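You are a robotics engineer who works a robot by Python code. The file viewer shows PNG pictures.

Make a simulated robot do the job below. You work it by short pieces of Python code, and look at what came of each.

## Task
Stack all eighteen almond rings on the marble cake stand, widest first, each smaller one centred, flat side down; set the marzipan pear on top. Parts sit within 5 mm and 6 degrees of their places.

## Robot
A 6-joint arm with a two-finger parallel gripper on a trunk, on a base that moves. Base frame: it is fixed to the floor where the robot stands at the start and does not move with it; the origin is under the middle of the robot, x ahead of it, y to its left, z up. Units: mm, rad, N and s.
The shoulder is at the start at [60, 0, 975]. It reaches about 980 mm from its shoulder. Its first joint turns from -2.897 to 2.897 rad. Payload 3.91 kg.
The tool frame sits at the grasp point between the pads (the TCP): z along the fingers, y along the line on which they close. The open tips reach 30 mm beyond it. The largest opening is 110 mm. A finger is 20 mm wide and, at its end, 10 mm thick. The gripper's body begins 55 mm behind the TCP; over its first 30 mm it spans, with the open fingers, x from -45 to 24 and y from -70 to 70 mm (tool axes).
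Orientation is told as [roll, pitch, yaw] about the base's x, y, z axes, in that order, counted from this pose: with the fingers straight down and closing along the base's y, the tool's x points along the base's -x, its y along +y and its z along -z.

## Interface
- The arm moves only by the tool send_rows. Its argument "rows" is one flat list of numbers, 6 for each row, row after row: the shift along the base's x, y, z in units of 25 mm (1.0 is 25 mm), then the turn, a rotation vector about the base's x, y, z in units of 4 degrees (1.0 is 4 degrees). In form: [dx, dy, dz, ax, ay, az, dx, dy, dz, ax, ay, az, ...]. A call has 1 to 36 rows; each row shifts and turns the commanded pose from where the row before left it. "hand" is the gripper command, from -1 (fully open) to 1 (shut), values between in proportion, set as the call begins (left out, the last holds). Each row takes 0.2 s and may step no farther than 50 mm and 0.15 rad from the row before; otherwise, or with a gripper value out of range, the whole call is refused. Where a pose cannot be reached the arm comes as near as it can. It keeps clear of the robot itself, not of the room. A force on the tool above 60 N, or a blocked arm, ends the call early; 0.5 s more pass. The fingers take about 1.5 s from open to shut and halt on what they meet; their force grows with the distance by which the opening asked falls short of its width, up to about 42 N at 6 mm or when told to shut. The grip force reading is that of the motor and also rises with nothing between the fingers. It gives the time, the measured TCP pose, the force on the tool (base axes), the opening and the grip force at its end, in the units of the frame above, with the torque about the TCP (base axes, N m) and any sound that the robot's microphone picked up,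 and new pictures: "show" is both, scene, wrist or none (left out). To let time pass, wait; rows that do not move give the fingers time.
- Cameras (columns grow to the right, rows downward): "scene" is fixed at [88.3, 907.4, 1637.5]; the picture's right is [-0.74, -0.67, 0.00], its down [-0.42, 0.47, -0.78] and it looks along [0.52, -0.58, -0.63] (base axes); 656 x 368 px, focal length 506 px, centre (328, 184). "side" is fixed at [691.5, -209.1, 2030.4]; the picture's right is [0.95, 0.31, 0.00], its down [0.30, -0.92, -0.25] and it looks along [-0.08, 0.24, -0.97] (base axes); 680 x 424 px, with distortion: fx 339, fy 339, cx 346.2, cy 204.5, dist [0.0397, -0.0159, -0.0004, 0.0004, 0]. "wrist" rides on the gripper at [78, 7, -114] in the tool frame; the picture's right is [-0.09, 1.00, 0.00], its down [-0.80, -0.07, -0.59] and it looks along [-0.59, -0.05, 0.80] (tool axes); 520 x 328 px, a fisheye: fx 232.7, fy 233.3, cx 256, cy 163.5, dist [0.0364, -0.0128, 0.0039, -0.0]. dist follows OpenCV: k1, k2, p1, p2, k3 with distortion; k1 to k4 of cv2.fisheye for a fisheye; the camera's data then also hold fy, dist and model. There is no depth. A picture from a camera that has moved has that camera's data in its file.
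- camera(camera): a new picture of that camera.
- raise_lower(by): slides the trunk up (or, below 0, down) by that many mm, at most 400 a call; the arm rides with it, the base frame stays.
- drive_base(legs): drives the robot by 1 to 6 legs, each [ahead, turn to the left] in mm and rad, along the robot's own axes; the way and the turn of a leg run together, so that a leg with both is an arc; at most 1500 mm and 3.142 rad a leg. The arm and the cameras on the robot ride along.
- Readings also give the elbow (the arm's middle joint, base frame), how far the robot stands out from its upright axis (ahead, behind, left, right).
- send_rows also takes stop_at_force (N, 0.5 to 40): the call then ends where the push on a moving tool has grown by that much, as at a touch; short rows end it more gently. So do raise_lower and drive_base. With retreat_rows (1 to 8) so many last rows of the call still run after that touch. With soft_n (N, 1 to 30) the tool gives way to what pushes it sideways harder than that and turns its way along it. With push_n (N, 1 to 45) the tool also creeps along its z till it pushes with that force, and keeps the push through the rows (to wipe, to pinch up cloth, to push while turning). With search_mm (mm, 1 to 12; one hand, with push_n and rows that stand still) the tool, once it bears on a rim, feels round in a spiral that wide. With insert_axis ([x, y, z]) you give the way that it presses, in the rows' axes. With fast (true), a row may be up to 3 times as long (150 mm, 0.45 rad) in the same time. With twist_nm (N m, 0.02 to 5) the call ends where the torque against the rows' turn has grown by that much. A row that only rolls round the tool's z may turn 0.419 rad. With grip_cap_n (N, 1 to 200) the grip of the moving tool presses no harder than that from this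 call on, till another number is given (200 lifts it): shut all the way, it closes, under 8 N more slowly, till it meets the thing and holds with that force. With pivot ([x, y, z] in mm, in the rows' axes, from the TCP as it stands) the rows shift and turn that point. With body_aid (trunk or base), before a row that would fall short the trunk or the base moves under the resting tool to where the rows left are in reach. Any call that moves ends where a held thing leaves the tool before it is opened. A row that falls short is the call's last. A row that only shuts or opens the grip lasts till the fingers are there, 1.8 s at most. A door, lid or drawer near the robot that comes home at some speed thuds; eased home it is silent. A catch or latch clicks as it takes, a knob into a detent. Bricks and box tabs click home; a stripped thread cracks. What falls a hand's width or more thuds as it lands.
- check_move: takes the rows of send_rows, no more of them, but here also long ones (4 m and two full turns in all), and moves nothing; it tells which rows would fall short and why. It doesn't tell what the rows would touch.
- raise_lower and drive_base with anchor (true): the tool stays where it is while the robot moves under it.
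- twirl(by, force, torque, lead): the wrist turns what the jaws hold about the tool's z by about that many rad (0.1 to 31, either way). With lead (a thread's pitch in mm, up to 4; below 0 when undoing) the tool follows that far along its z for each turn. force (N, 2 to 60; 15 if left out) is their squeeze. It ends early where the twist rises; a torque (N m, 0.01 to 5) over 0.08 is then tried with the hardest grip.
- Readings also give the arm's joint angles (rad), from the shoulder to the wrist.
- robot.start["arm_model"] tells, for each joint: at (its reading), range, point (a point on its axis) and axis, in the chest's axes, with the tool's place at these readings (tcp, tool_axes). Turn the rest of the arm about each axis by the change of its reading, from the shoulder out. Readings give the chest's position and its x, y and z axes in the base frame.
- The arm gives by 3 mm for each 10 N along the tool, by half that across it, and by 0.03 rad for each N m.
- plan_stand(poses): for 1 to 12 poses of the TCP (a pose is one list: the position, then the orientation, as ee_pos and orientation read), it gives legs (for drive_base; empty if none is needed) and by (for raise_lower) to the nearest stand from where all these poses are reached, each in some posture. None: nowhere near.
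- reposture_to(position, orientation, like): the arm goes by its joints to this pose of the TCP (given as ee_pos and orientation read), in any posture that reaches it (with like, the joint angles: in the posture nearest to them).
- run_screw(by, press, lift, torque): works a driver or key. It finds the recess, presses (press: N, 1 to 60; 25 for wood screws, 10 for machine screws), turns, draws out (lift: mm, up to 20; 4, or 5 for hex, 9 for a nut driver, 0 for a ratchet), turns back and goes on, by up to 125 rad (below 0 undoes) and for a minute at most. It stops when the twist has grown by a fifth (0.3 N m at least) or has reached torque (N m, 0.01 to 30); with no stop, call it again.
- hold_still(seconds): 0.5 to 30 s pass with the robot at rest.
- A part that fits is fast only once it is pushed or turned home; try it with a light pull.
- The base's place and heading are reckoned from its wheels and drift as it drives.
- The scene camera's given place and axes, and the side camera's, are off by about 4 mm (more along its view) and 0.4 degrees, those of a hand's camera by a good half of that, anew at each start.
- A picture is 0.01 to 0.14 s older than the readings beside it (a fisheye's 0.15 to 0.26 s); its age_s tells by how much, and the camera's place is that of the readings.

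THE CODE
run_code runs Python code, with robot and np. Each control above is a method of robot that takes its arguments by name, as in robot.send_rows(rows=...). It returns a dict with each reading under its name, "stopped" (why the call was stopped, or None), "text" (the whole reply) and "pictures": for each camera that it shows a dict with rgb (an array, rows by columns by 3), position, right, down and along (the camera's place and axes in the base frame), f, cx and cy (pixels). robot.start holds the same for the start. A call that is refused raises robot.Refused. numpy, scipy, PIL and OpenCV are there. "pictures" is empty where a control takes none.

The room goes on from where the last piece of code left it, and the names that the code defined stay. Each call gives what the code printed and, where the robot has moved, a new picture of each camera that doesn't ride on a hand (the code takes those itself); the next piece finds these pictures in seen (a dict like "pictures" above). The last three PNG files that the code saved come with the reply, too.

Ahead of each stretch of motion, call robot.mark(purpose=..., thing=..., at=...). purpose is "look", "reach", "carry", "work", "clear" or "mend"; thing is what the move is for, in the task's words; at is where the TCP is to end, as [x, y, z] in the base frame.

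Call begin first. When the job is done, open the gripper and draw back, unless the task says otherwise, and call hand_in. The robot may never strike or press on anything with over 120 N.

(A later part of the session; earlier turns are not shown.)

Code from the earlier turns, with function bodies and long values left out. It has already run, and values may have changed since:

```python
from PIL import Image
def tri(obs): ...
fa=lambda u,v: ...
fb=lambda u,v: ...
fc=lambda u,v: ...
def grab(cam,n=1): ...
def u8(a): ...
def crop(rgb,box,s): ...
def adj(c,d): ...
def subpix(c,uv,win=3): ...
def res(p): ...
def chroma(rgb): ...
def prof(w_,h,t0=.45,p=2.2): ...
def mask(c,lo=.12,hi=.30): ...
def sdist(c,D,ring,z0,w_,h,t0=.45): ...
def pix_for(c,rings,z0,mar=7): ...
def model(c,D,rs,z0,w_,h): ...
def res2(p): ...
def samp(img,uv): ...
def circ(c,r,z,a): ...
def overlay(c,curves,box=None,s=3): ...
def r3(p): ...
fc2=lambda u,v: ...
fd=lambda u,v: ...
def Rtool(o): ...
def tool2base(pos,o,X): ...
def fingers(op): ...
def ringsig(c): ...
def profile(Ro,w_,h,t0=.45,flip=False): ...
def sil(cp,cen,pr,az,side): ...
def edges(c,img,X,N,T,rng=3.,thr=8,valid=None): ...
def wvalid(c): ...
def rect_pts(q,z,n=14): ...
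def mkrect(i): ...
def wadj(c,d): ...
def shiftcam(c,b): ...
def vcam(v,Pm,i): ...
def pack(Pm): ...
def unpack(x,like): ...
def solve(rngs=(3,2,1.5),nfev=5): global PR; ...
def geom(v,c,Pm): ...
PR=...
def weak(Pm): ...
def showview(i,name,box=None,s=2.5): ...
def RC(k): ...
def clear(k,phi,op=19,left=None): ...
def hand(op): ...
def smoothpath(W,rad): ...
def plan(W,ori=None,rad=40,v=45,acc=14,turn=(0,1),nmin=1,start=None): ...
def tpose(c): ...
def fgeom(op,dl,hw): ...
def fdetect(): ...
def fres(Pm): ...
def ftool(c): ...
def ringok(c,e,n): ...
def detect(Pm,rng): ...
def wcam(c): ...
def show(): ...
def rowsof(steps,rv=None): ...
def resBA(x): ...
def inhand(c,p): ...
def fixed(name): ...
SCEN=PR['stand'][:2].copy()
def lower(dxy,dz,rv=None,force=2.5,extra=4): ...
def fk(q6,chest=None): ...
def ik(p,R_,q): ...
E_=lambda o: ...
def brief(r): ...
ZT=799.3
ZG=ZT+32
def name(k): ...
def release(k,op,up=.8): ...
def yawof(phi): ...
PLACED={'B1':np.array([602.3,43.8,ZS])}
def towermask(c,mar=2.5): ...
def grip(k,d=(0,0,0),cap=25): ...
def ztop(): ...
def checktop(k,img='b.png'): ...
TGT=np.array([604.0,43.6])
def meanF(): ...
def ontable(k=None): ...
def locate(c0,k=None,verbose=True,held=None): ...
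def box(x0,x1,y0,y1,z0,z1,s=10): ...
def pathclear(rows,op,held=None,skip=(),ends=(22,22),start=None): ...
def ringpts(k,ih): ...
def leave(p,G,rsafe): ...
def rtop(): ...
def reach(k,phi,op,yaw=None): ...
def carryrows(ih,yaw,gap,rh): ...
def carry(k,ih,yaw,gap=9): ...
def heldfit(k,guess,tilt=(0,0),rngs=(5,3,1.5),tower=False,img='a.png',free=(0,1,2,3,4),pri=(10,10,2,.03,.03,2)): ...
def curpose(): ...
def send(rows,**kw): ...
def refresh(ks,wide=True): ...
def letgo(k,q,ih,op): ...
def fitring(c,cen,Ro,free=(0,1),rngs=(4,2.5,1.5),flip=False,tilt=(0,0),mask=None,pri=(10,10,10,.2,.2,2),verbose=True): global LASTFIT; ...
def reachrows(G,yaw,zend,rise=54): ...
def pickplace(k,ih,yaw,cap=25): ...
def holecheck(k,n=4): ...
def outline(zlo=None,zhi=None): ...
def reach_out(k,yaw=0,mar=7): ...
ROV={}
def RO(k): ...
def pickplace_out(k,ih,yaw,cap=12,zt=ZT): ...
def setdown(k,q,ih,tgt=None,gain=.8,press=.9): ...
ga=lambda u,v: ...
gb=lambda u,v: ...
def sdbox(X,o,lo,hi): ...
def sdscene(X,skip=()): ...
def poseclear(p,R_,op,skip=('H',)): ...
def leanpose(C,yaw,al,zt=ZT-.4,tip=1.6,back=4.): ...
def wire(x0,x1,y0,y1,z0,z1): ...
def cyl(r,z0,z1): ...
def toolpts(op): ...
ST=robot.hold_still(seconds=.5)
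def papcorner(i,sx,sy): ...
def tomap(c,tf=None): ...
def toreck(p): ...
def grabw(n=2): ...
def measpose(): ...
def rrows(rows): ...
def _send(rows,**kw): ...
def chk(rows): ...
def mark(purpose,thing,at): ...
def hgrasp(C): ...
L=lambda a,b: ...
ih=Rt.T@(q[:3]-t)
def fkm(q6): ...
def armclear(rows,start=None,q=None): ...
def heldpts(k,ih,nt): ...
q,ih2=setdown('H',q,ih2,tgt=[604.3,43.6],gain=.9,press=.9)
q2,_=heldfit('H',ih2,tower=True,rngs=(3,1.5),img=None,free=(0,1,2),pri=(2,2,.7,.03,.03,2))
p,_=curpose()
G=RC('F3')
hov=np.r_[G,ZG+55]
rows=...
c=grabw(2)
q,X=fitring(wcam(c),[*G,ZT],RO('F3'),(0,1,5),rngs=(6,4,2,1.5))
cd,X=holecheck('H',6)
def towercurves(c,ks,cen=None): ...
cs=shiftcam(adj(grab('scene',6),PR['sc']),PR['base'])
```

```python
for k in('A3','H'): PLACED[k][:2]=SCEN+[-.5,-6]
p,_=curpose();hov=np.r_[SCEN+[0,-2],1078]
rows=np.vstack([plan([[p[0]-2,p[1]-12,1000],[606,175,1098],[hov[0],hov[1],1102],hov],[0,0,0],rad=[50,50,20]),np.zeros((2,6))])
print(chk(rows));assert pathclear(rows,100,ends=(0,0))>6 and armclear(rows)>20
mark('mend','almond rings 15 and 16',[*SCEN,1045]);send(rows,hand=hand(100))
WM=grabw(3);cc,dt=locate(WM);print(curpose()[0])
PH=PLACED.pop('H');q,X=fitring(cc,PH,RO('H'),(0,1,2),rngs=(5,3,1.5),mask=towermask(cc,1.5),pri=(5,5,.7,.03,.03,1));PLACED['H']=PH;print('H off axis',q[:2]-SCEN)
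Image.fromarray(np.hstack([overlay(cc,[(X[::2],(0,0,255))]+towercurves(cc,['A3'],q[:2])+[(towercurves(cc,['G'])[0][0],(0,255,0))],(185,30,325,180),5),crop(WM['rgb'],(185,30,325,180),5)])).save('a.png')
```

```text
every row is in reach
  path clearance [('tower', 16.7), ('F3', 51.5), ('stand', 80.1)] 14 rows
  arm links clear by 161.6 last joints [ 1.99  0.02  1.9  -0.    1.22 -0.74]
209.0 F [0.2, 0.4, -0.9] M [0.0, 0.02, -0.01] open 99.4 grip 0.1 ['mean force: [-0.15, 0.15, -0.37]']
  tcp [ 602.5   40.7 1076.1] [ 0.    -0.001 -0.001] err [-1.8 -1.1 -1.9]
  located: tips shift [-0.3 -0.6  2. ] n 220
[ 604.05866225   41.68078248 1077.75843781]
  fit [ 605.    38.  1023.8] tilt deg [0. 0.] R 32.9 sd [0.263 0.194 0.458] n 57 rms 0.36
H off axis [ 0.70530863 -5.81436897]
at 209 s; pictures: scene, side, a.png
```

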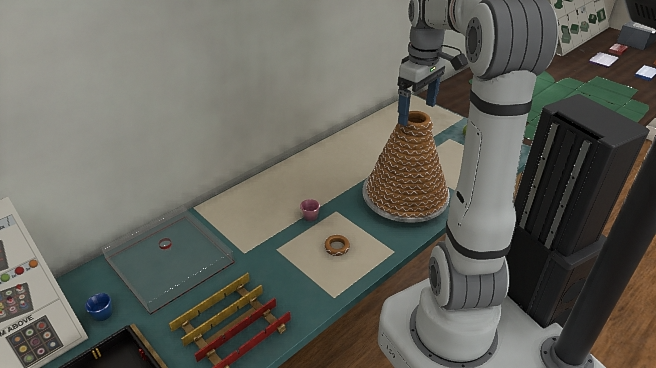

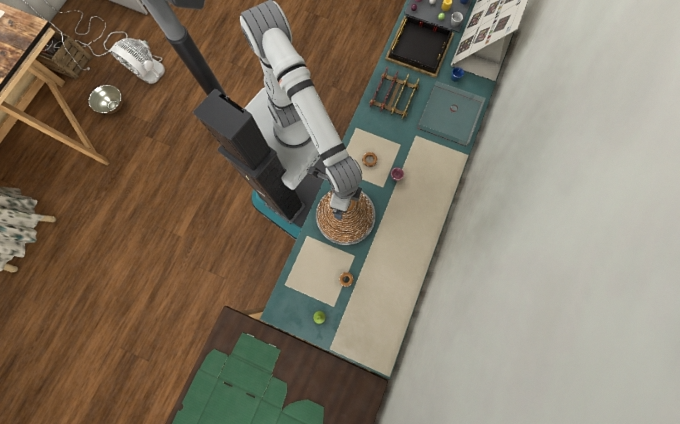

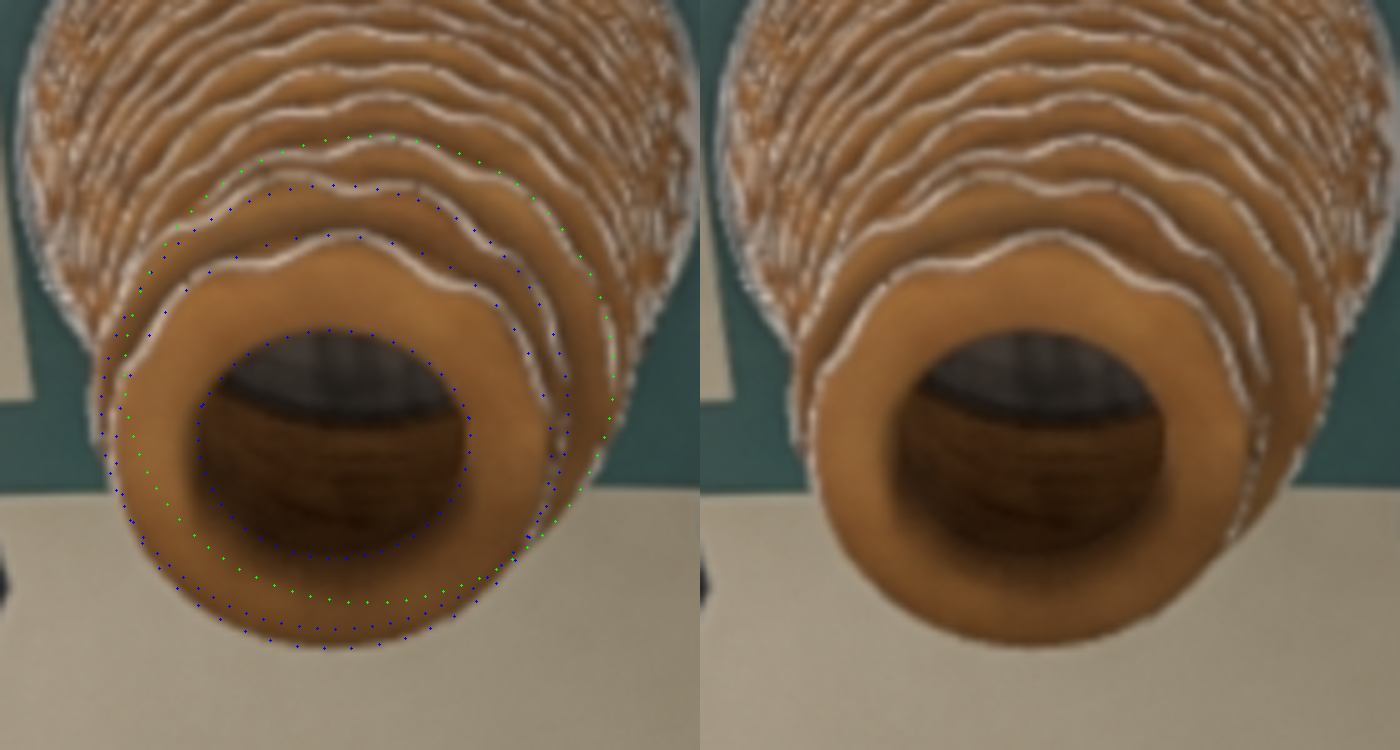

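```python
t,Rt=tpose(WM);d=np.array([604.3,43.5,1044.7])-(t+dt);print(d)
f=np.array([.2,.3,.25,.15,.1]);send(rowsof(np.vstack([np.c_[np.outer([.6,.4,0,0,0],d[:2]),f*d[2]],[[0,0,0]]*2])))
c=grabw(2);cc,dt=locate(c);print('tcp in map',tpose(c)[0]+dt,meanF())
cs=fixed('scene');Image.fromarray(crop(cs['rgb'],(385,90,445,155),12)).save('b.png')
Image.fromarray(crop(c['rgb'],(150,40,360,200),5)).save('a.png')
```

```text
[  2.07591185   3.43759277 -33.33201253]
210.5 F [0.4, -0.3, 0.1] M [-0.02, 0.04, 0.01] open 99.4 grip 0.0 ['mean force: [0.2, 0.03, -0.34]']
  tcp [ 605.6   43.5 1045. ] [-0.001 -0.002 -0.001] err [-0.5 -1.6  0.6]
  located: tips shift [ 0.  -0.4 -0.9] n 210
tcp in map [ 605.68402759   43.14606387 1044.12329952] [ 0.2   0.03 -0.34]
at 211 s; pictures: scene, side, b.png, a.png
```

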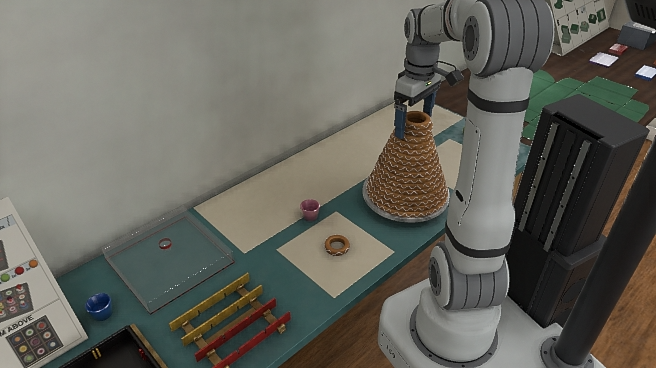

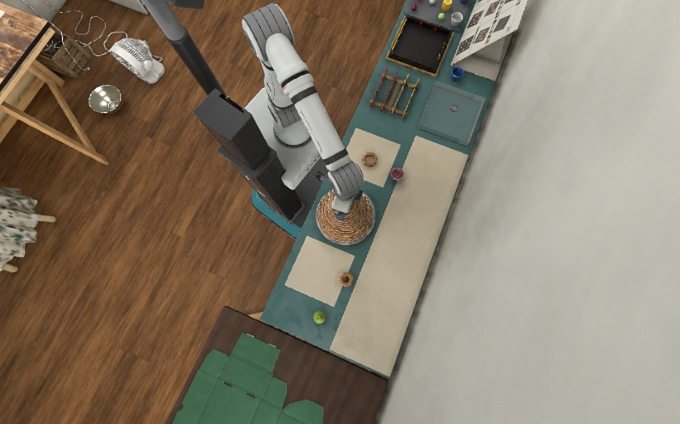

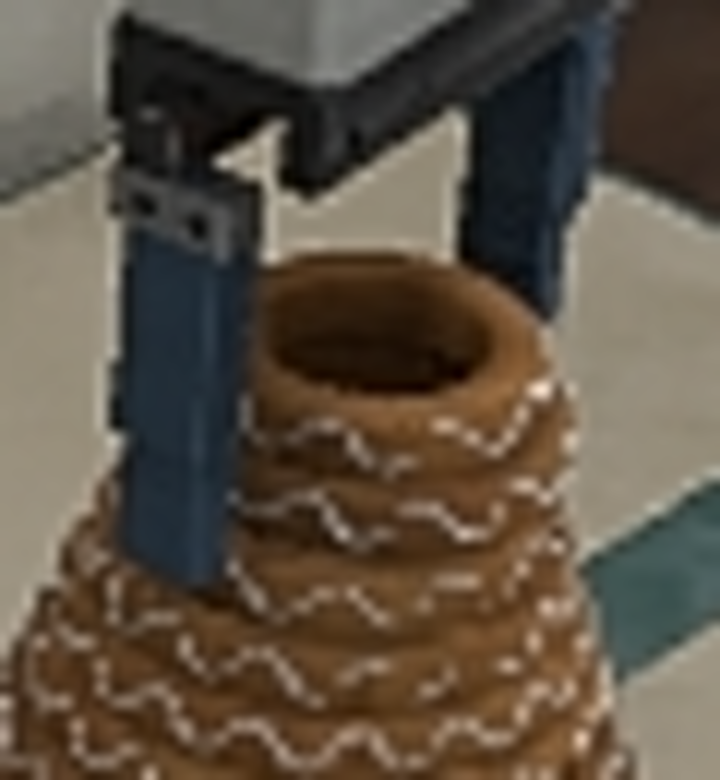

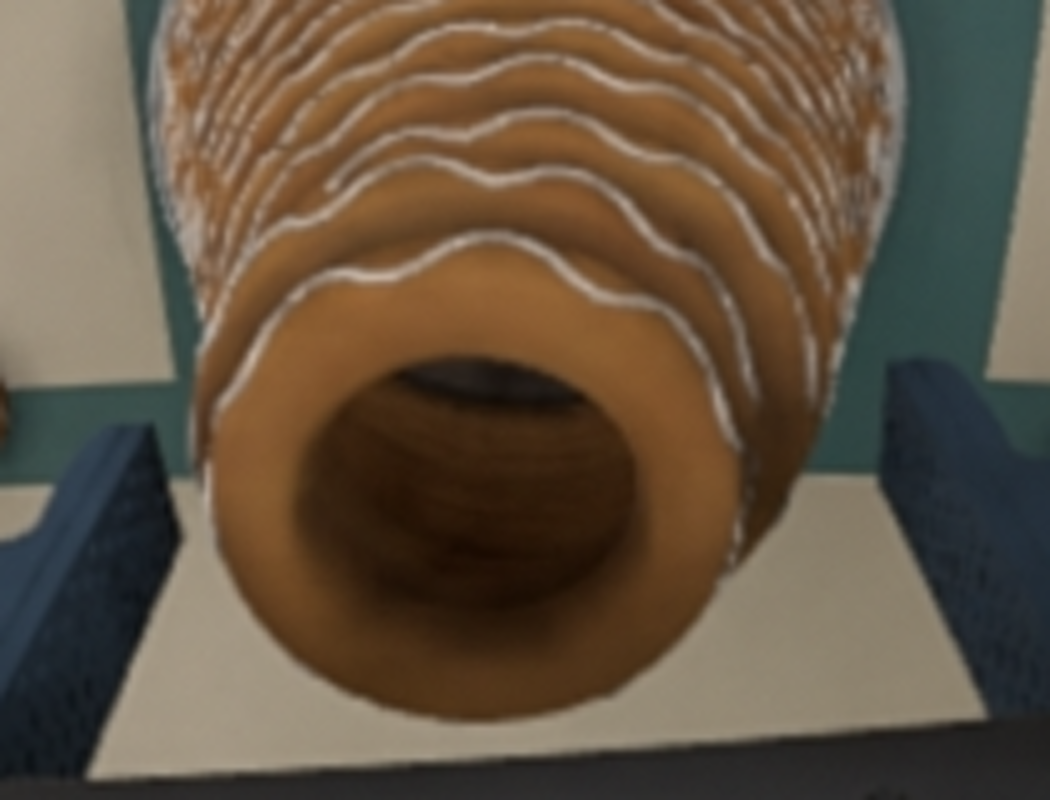

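```python
mark('mend','almond rings 15 and 16',[604.5,43.6,1044.6])
send(rowsof([[0,.5,.3]]+[[0,0,0]]*6),hand=hand(73),grip_cap_n=8)
c=grabw(3);cc,dt=locate(c);print('tcp in map',tpose(c)[0]+dt,meanF())
for k in('A3','H'): PLACED[k][:2]=SCEN
PH=PLACED.pop('H');q,X=fitring(cc,PH,RO('H'),(0,1,2),rngs=(5,3,1.5),mask=towermask(cc,1.5),pri=(5,5,.7,.03,.03,1));PLACED['H']=PH;print('H off axis',q[:2]-SCEN)
Image.fromarray(np.hstack([overlay(cc,[(X[::2],(0,0,255))]+towercurves(cc,['G','A3']),(175,30,335,195),4.5),crop(c['rgb'],(175,30,335,195),4.5)])).save('a.png')
```

```text
213.9 F [-0.4, 0.5, -0.4] M [-0.01, 0.02, 0.01] open 75.0 grip 10.7 ['mean force: [-0.08, -0.04, 0.16]']
  tcp [ 605.2   44.6 1045.3] [-0.001 -0.001 -0.001] err [-0.8 -0.8  0.5]
  located: tips shift [ 0.7 -0.9 -0.6] n 213
tcp in map [ 605.95958907   43.72804137 1044.7316177 ] [-0.08 -0.04  0.16]
  fit [ 605.8   42.8 1024.2] tilt deg [0. 0.] R 32.9 sd [0.281 0.175 0.382] n 43 rms 0.35
H off axis [ 1.53605828 -0.98853337]
at 214 s; pictures: scene, side, a.png
```

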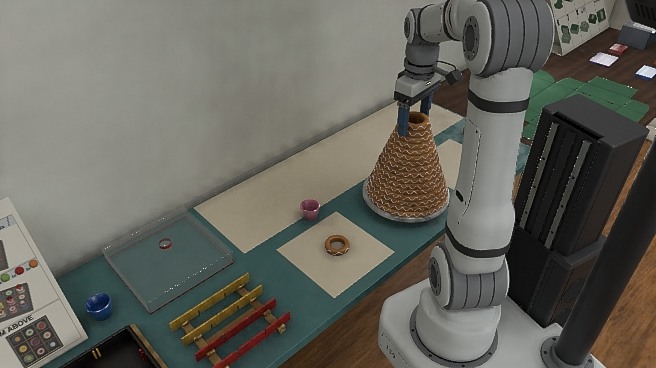

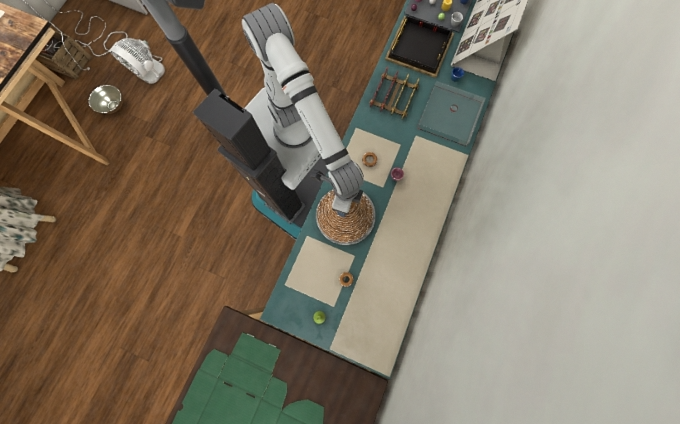

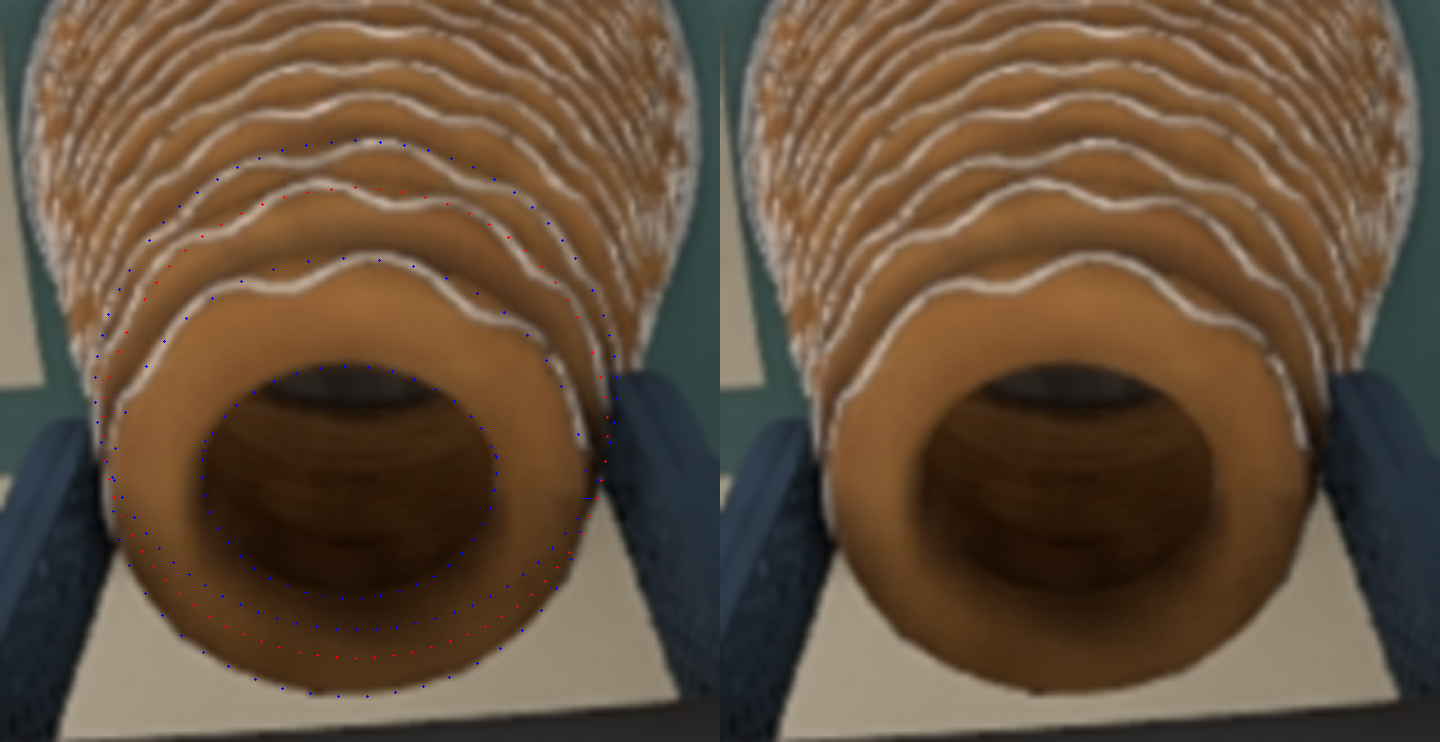

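```python
PLACED['H'][:2]=SCEN+[1.2,-.8]
mark('clear','almond rings 15 and 16',[605,44,1045]);send(rowsof([[0,0,.3]]),hand=hand(87),grip_cap_n=20)
p,_=curpose();G=np.array([622.3,286.5])
rows=np.vstack([plan([p+[0,0,62],[606,150,p[2]+58],[G[0],G[1],975],[G[0],G[1],ZG+5.2]],[0,0,0],rad=[22,45,45]),rowsof([[0,0,-2.5],[0,0,-1.5],[0,0,0],[0,0,0]])])
print(chk(rows));assert pathclear(rows,87,ends=(32,22))>4 and armclear(rows)>20
mark('reach',name('F3'),np.r_[G,ZG]);send(rows)
c=grabw(2);cc,dt=locate(c);print('tcp in map',tpose(c)[0]+dt);q,X=fitring(cc,[*G,ZT],RO('F3'),(0,1,5),rngs=(6,4,2,1.5))
Image.fromarray(overlay(cc,[(X[::3],(0,0,255))],(100,0,420,200),4)).save('a.png');holecheck('H');outline();
cs=fixed('scene');Image.fromarray(crop(cs['rgb'],(385,100,445,165),12)).save('b.png')
```

```text
214.5 F [0.4, -0.5, -0.3] M [0.02, 0.01, 0.0] open 86.4 grip 0.0 []
  tcp [ 604.7   44.3 1044. ] [-0.001 -0.001 -0.002] err [-1.3 -1.1 -1.2]
every row is in reach
  path clearance [('tower', 17.7), ('F3', 22.4), ('pink', 81.1)] 18 rows
  arm links clear by 140.6 last joints [ 1.34  0.23  2.47 -0.    0.44 -0.09]
218.2 F [0.0, -0.2, 1.0] M [0.04, 0.02, 0.01] open 86.4 grip 0.0 ['mean force: [0.25, -0.07, 0.08]']
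  tcp [622.2 285.1 831.3] [-0.001  0.    -0.001] err [-0.1 -1.4 -1.2]
  located: tips shift [-1.5 -0.2  0.6] n 66
tcp in map [620.71506785 284.84859493 831.92227226]
  fit [621.9 285.7 799.3] tilt deg [0. 0.] R 28.2 sd [0.076 0.073 0.053] n 169 rms 0.27
  hole check H off axis [-1.5 -1. ] dR 0.4 n 60
  outline offset [np.float64(nan), np.float64(nan), np.float64(nan), np.float64(nan), np.float64(nan), np.float64(nan), np.float64(nan), np.float64(nan), np.float64(nan), np.float64(nan), np.float64(nan), np.float64(nan), np.float64(nan), np.float64(nan), np.float64(nan), np.float64(nan)]
at 218 s; pictures: scene, side, a.png, b.png
```

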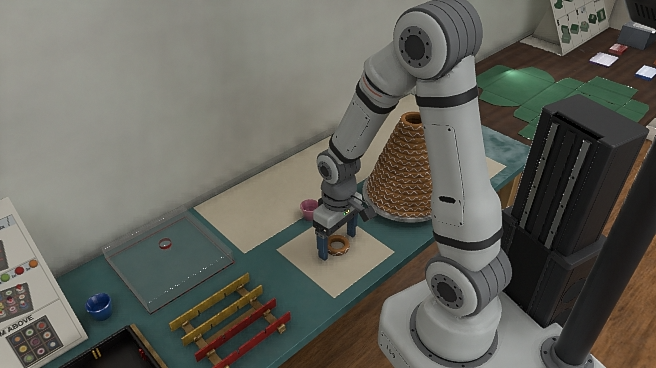

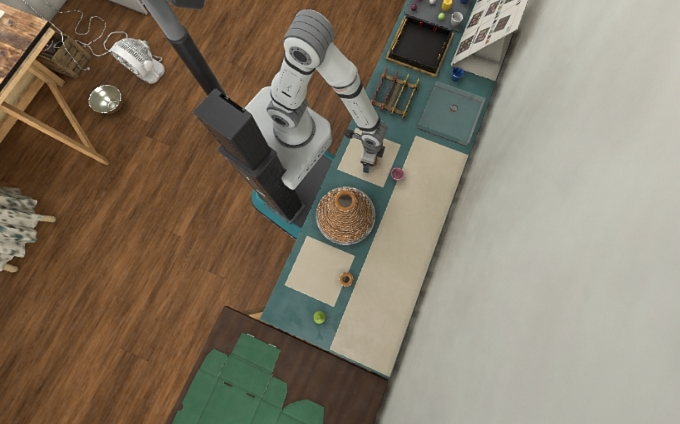

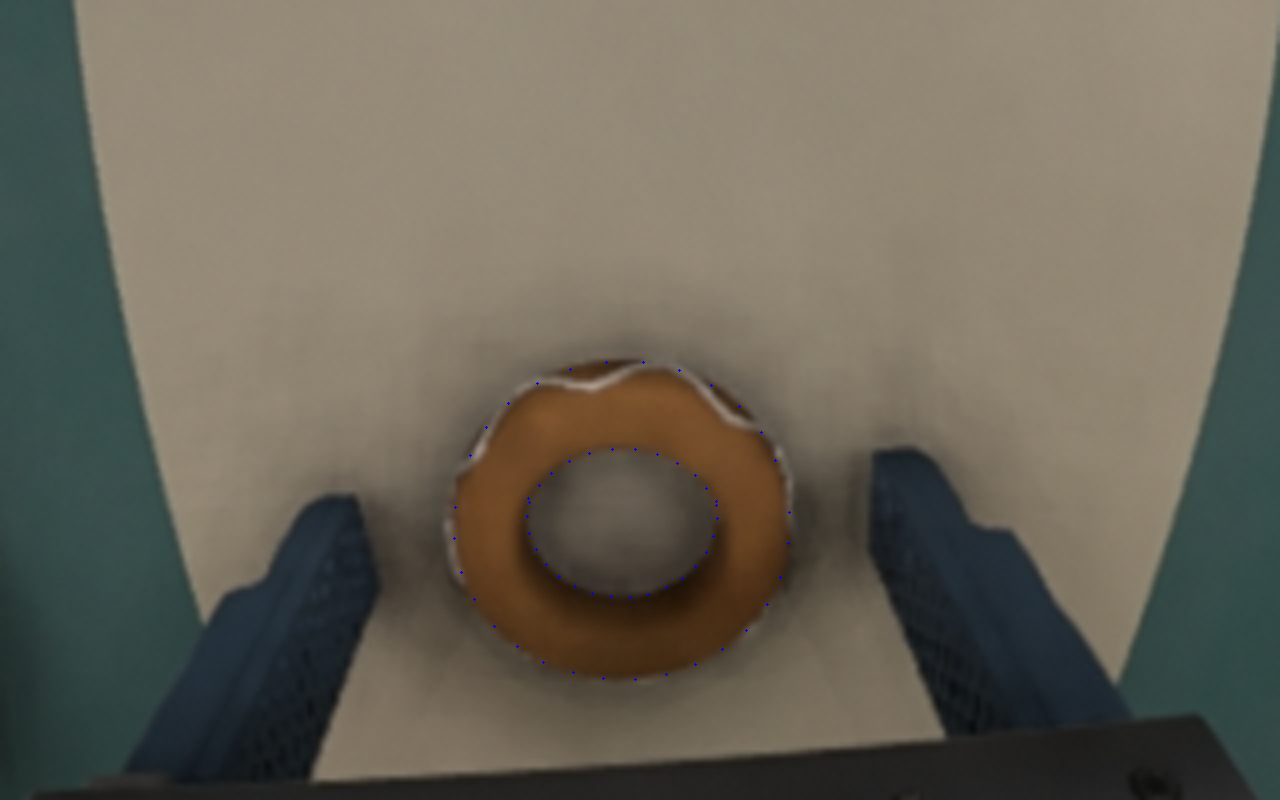

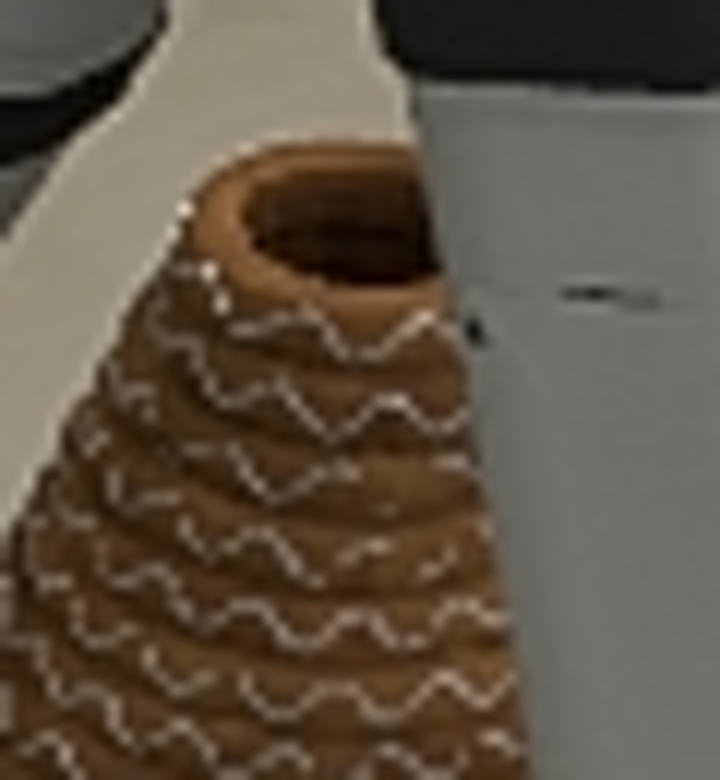

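```python
PLACED['H'][2]=1024.3
def carry(k,ih,yaw,gap=9):
    rows,tg=carryrows(ih,yaw,gap,RO(k));ck=chk(rows);assert 'every row' in ck,ck
    assert pathclear(rows,ST['opening'],ringpts(k,ih),skip=(k,),ends=(22,8))>5 and armclear(rows)>20
    mark('carry',name(k),tg-[0,0,gap]);send(rows)
def pick_out(k,d,g,cap=14):
    p,_=curpose();mark('reach',name(k),p+d);send(rowsof([d]+[[0,0,0]]*5),hand=1,grip_cap_n=cap);assert abs(ST['opening']-2*RO(k))<5
    c=grabw(2);cc,dt=locate(c,k);t,Rt=tpose(c);q,X=fitring(cc,[*g,ZT],RO(k),(0,1,5));ROV[k]=q[5];ih=Rt.T@(q[:3]-t-dt);print('  in hand',ih.round(1));return ih
ih=pick_out('F3',np.array([.8,.8,.4]),q[:2]);assert ih[2]>31.8
carry('F3',ih,0)
q,ih2=heldfit('F3',ih,tower=True,pri=(2,1,.7,.03,.03,2),rngs=(3,1.5));print(LASTFIT)
assert np.linalg.norm(q[:2]-TGT)<7 and abs(q[2]-ztop()-9)<5 and np.abs(q[3:5]).max()<.07
q,ih2=setdown('F3',q,ih2,tgt=[604.6,43.3],press=.4)
```

```text
219.9 F [-0.9, 0.1, -0.2] M [0.0, -0.04, -0.01] open 65.8 grip 0.0 ['mean force: [-0.2, 0.05, 0.05]']
  tcp [622.5 285.9 831.7] [-0.002 -0.001  0.   ] err [-0.6 -1.3 -1.1]
Traceback (most recent call last):
  File "code71", line 10, in <module>
    ih=pick_out('F3',np.array([.8,.8,.4]),q[:2]);assert ih[2]>31.8
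  File "code71", line 8, in pick_out
    p,_=curpose();mark('reach',name(k),p+d);send(rowsof([d]+[[0,0,0]]*5),hand=1,grip_cap_n=cap);assert abs(ST['opening']-2*RO(k))<5
                                                                                                       ^^^^^^^^^^^^^^^^^^^^^^^^^^^^
AssertionError
at 220 s; pictures: scene, side
```

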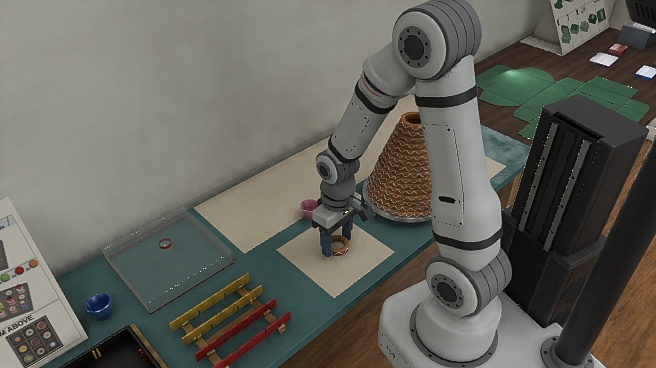

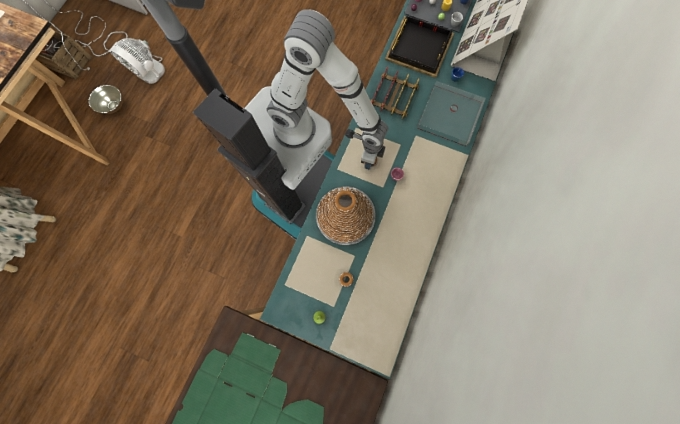

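```python
def shut(cap,target):
    for i in range(3):
        if ST['grip_force']>3 and abs(ST['opening']-target)<6: return
        send(np.zeros((4,6)),hand=1,grip_cap_n=cap)
    assert ST['grip_force']>3
def inhand_out(k,g,zt=ZT):
    c=grabw(2);cc,dt=locate(c,k);t,Rt=tpose(c);q,X=fitring(cc,[*g,zt],RO(k),(0,1,5));ROV[k]=q[5];ih=Rt.T@(q[:3]-t-dt);print('  in hand',ih.round(1));return ih
shut(14,56);ih=inhand_out('F3',q[:2]);assert ih[2]>31.8
carry('F3',ih,0)
q,ih2=heldfit('F3',ih,tower=True,pri=(2,1,.7,.03,.03,2),rngs=(3,1.5));print(LASTFIT)
assert np.linalg.norm(q[:2]-TGT)<7 and abs(q[2]-ztop()-9)<5 and np.abs(q[3:5]).max()<.07
q,ih2=setdown('F3',q,ih2,tgt=[604.6,43.3],press=.4)
```

```text
221.4 F [0.0, -0.4, -0.9] M [0.0, -0.02, -0.01] open 58.1 grip 11.5 ['mean force: [-0.05, -0.21, -0.31]']
  tcp [622.4 285.9 831.8] [-0.002 -0.001  0.   ] err [-0.7 -1.1 -0.9]
  located: tips shift [ 0.2 -0.2 -0.1] n 33
  fit [622.6 285.6 799.3] tilt deg [0. 0.] R 28.2 sd [0.076 0.08  0.055] n 155 rms 0.27
  in hand [-0.  -0.  32.5]
  path clearance [('tower', 18.7), ('pink', 66.9), ('stand', 95.1)] 18 rows
  arm links clear by 143.7 last joints [ 1.98  0.02  1.9   0.    1.23 -0.74]
225.2 F [-0.4, 0.1, -0.1] M [-0.02, -0.03, 0.01] open 58.1 grip 11.2 ['mean force: [0.04, -0.36, -0.73]']
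  tcp [ 605.6   45.  1077.9] [ 0.    -0.004 -0.001] err [ 1.6  1.4 -1. ]
  map shift [ 0.1 -1.3 -0.8]  ring [ 605.9   43.7 1044.8] tilt [-0.3  0.4] in hand [-0.1 -0.1 32.3]
(40, array([0.6 , 0.18, 0.62]))
226.4 F [0.0, 0.2, 0.1] M [0.0, 0.02, 0.0] open 58.1 grip 11.8 ['mean force: [0.25, 0.18, 0.27]']
  tcp [ 603.9   42.6 1072.4] [ 0.001 -0.004 -0.001] err [ 0.8 -0.8  1.4]
  map shift [-0.2 -0.1 -1.2]  ring [ 603.5   42.5 1039. ] tilt [-0.5 -0.5] in hand [ 0.2 -0.1 32.1]
  off axis [-0.8 -1.3] off ring below [-2.  -0.5] z exp 1037.4
at 226 s; pictures: scene, side, a.png
```

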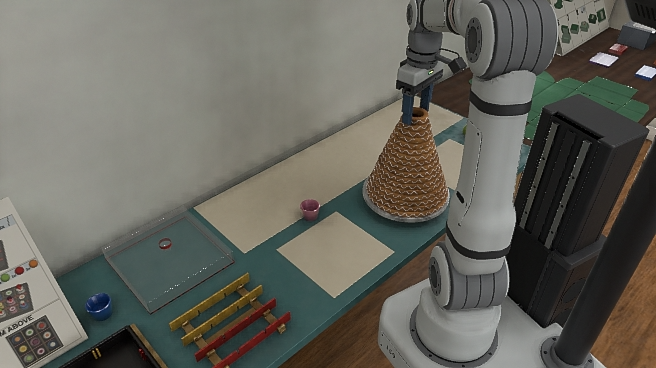

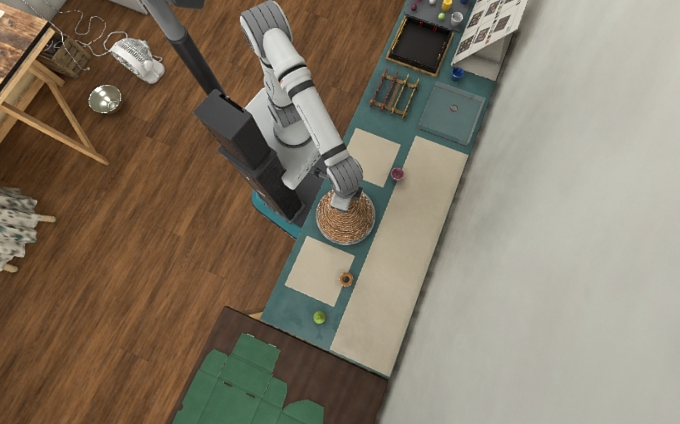

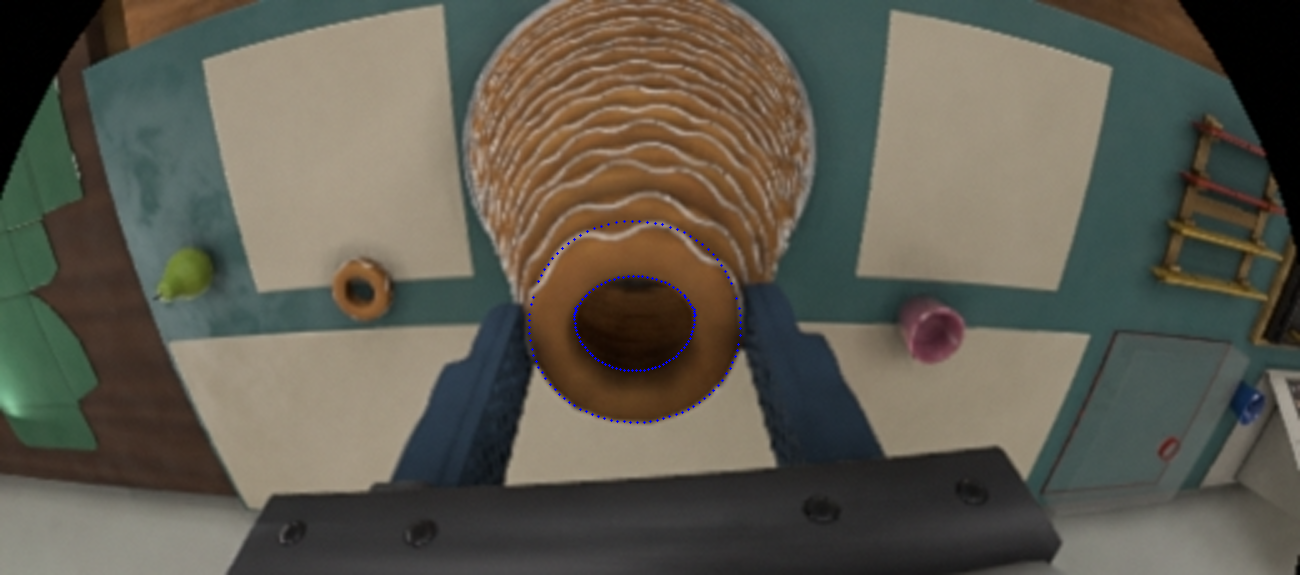

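```python
send(rowsof([[.7,.7,-.7],[0,0,-.6],[0,0,0],[0,0,0],[0,0,0]]))
q,ih2=heldfit('F3',ih2,tower=True,pri=(2,1,.7,.03,.03,2),rngs=(3,1.5));print(q[:2]-SCEN)
p,_=curpose();G=RC('S');print(G)
PLACED['F3']=np.r_[q[:2],ztop()]
for yaw in(0,-20,-40):
    rows=reachrows(G,np.radians(yaw),ZG+1.2);print(yaw,chk(rows));pathclear(rows,68);armclear(rows)
PLACED.pop('F3');
```

```text
227.5 F [0.2, 0.5, -0.9] M [0.0, 0.0, 0.01] open 58.1 grip 11.7 ['mean force: [0.07, -0.38, -0.08]']
  tcp [ 604.5   43.4 1069.5] [-0.    -0.001 -0.   ] err [ 0.7 -0.6 -0.3]
  map shift [ 0.2 -0.5  0.1]  ring [ 604.2   42.9 1037.7] tilt [ 0.1 -1. ] in hand [ 0.5 -0.1 31.9]
[-0.07467527 -0.93573588]
[ 678.31589462 -169.91433296]
0 every row is in reach
  path clearance [('tower', 12.5), ('S', 19.5), ('stand', 73.4)] 18 rows
  arm links clear by 49.3 last joints [ 2.16  0.76  1.49 -0.    0.9  -0.91]
-20 every row is in reach
  path clearance [('tower', 12.5), ('S', 19.5), ('stand', 78.8)] 18 rows
  arm links clear by 49.3 last joints [ 2.16  0.76  1.49 -0.    0.9  -0.56]
-40 every row is in reach
  path clearance [('tower', 12.5), ('S', 19.5), ('pear', 82.8)] 18 rows
  arm links clear by 49.3 last joints [ 2.16  0.76  1.49 -0.    0.9  -0.21]
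at 228 s; pictures: scene, side, a.png
```

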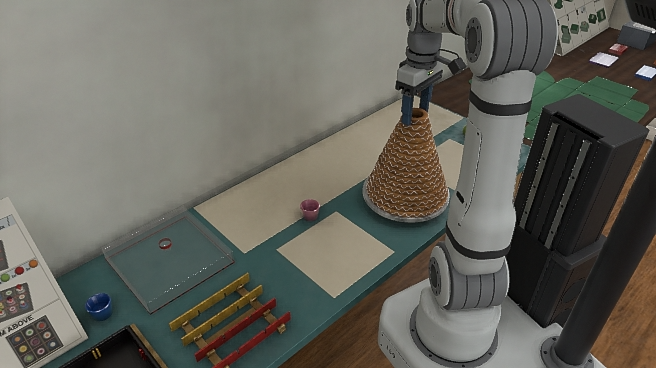

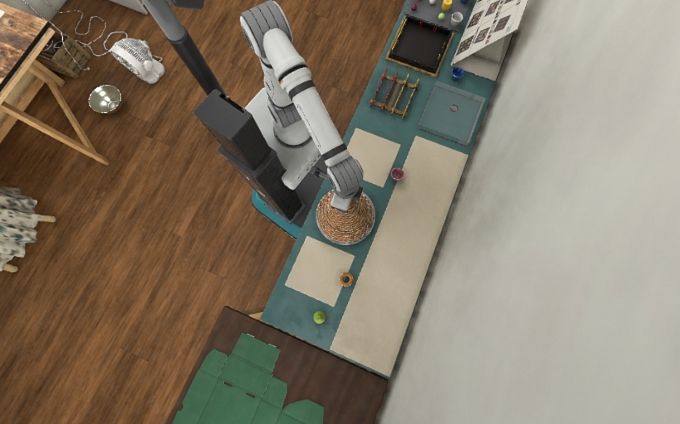

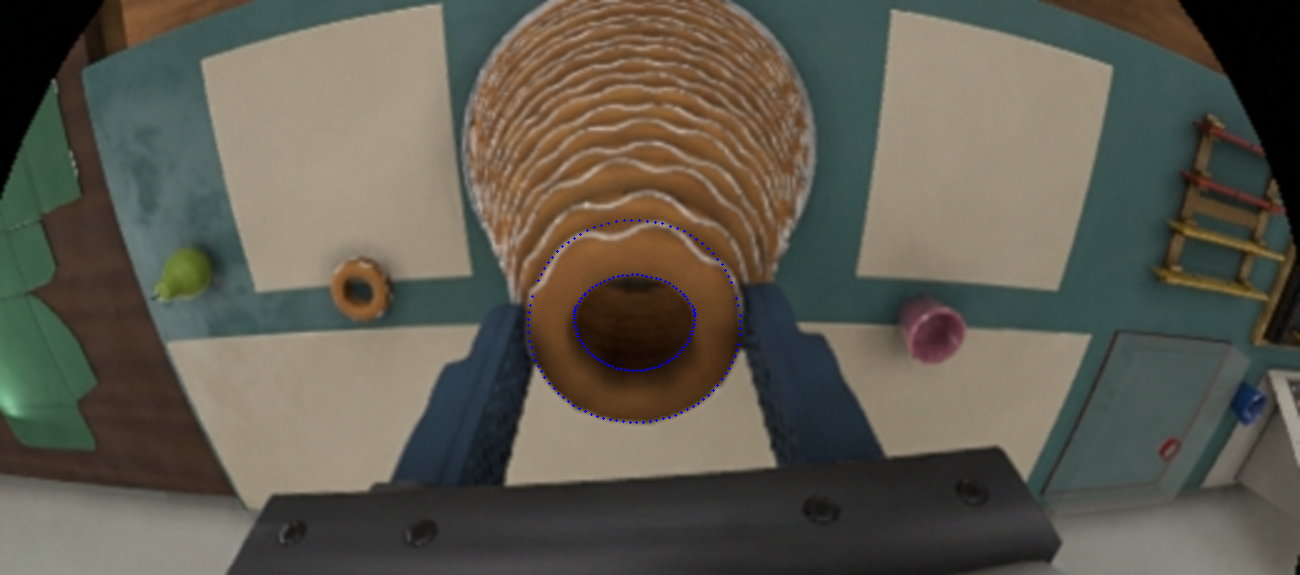

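```python
release('F3',66,up=-.2);assert abs(ST['contact_force'][2])<2
q2,_=heldfit('F3',ih2,tower=True,rngs=(3,1.5),img=None,free=(0,1,2),pri=(3,3,.7,.03,.03,2));PLACED['F3']=np.r_[q2[:2],ztop()]
G=RC('S');rows=reachrows(G,0,ZG+1.2,rise=60);assert 'every' in chk(rows) and pathclear(rows,66)>5 and armclear(rows)>30
mark('reach',name('S'),np.r_[G,ZG]);send(rows)
c=grabw(2);cc,dt=locate(c,'S');pm_=tpose(c)[0]+dt;print('tcp in map',pm_);q,X=fitring(cc,[*G,ZT],RO('S'),(0,1,5),rngs=(6,4,2,1.5))
Image.fromarray(overlay(cc,[(X[::3],(0,0,255))],(0,0,520,210),3)).save('a.png');WS=cc
cs=fixed('scene');Image.fromarray(crop(cs['rgb'],(360,40,500,180),6)).save('b.png')
```

```text
228.3 F [0.7, 0.9, -0.5] M [-0.01, -0.02, 0.01] open 66.1 grip 0.1 []
  tcp [ 604.5   43.2 1069.3] [-0.    -0.001 -0.   ] err [ 0.7 -0.8 -0.2]
  map shift [ 0.2 -0.4  0.1]  ring [ 604.1   42.9 1037.8] tilt [0. 0.] in hand [ 0.6  0.  31.7]
  path clearance [('tower', 12.5), ('S', 19.5), ('stand', 74.4)] 18 rows
  arm links clear by 49.3 last joints [ 2.16  0.76  1.49 -0.    0.9  -0.91]
232.1 F [0.1, 0.5, -0.1] M [-0.03, 0.02, -0.02] open 66.1 grip 0.1 ['mean force: [-0.19, 0.18, 0.24]']
  tcp [ 678.2 -169.9  832. ] [-0.001  0.001 -0.001] err [-0.1 -0.  -0.5]
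  located: tips shift [ 2.  -1.6  0. ] n 51
tcp in map [ 680.2248804  -171.47754988  832.00146648]
  fit [ 677.5 -170.9  799.3] tilt deg [0. 0.] R 23.7 sd [0.08  0.077 0.055] n 168 rms 0.45
at 232 s; pictures: scene, side, a.png, b.png
```

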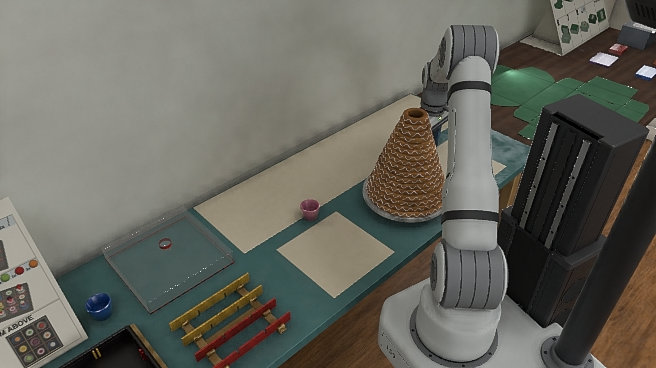

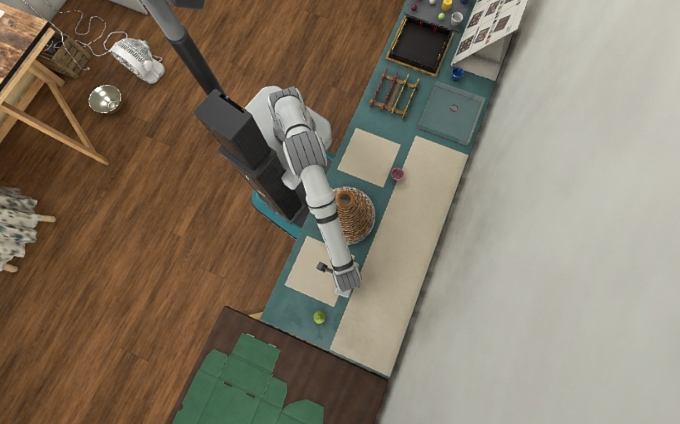

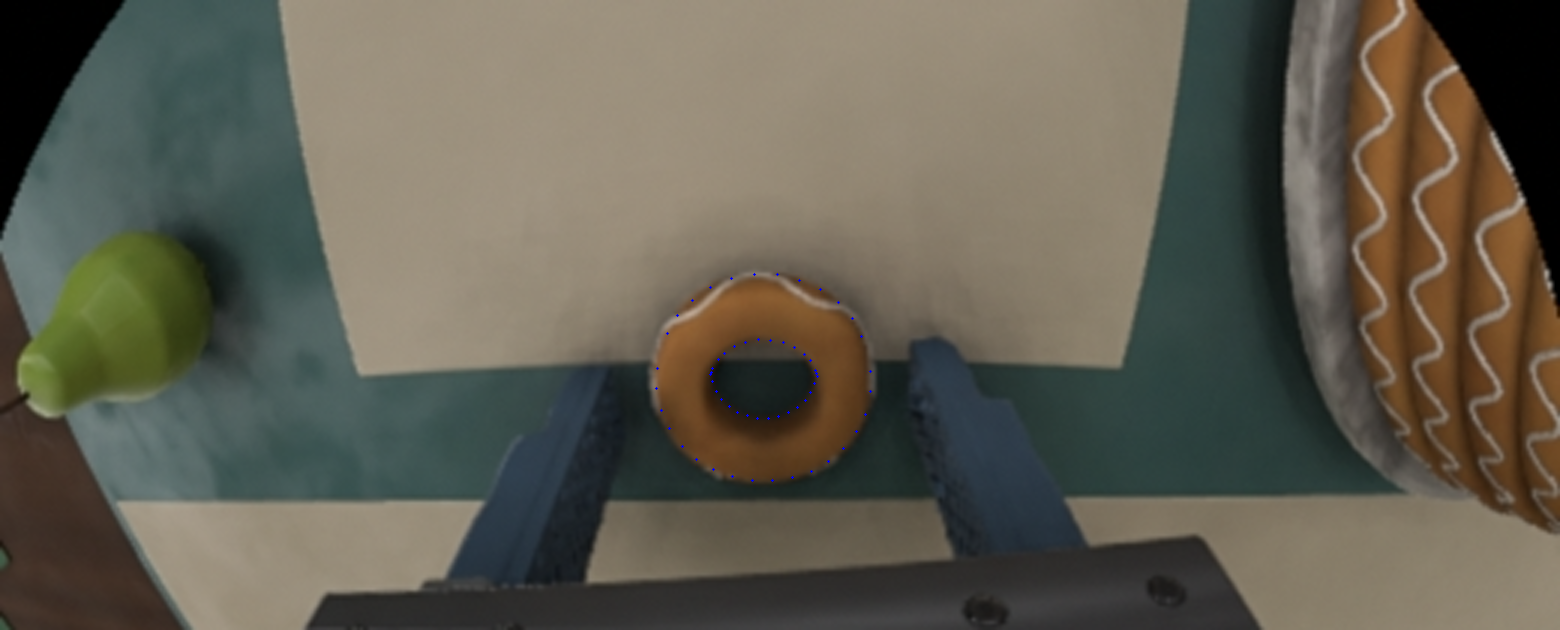

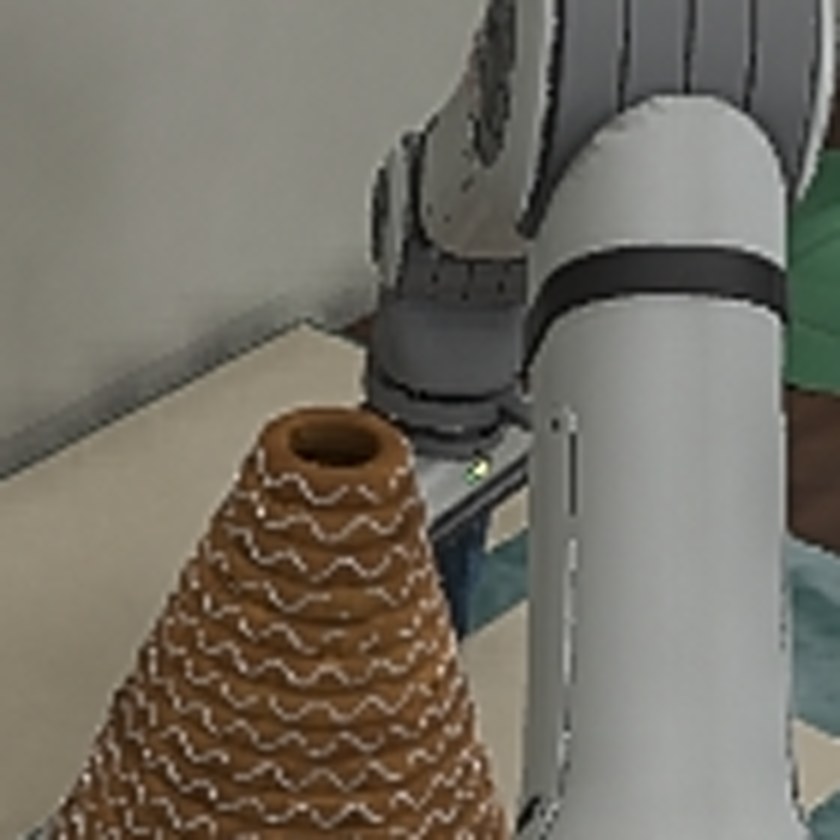

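```python
g=q[:2].copy();d=np.r_[(g-pm_[:2])*.9,.2];mark('reach',name('S'),pm_+d)
send(rowsof([d]+[[0,0,0]]*6),hand=1,grip_cap_n=14);shut(14,47);ih=inhand_out('S',g);assert ih[2]>31.8
carry('S',ih,0)
q,ih2=heldfit('S',ih,tower=True,pri=(2,1,.7,.03,.03,2),rngs=(3,1.5));print(LASTFIT)
assert np.linalg.norm(q[:2]-TGT)<7 and abs(q[2]-ztop()-9)<5 and np.abs(q[3:5]).max()<.07
q,ih2=setdown('S',q,ih2,tgt=[604.3,43.5],press=.9)
```

```text
234.0 F [-1.1, 0.7, -0.5] M [0.01, 0.0, 0.01] open 47.3 grip 12.1 ['mean force: [-0.17, 0.03, 0.09]']
  tcp [ 675.7 -170.6  831.1] [-0.    -0.002  0.002] err [-0.2 -1.3 -1.6]
  located: tips shift [ 1.6 -0.2  1.3] n 52
  fit [ 678.5 -170.9  799.3] tilt deg [0. 0.] R 23.7 sd [0.085 0.091 0.062] n 154 rms 0.54
  in hand [-1.2 -0.  33.1]
  path clearance [('tower', 18.7), ('stand', 81.8), ('pear', 82.3)] 18 rows
  arm links clear by 53.1 last joints [ 1.99  0.01  1.87 -0.    1.26 -0.74]
235.5 F [-0.7, -0.3, 0.7] M [-0.06, -0.04, -0.02] open 36.8 grip 0.1 ['stopped in row 6: the held thing left the tool; the commanded pose is now the measured one']
  tcp [ 673.4 -167.   940.5] [ 0.001 -0.003  0.001] err [  70.5 -210.6 -152.1]
Traceback (most recent call last):
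  File "code75", line 4, in <module>
    carry('S',ih,0)
    ~~~~~^^^^^^^^^^
  File "code71", line 6, in carry
    mark('carry',name(k),tg-[0,0,gap]);send(rows)
                                       ~~~~^^^^^^
  File "code34", line 18, in send
    assert r['stopped'] is None or kw.get('stop_at_force'),r['stopped']
           ^^^^^^^^^^^^^^^^^^^^^^^^^^^^^^^^^^^^^^^^^^^^^^^
AssertionError: stopped in row 6: the held thing left the tool; the commanded pose is now the measured one
at 236 s; pictures: scene, side
```

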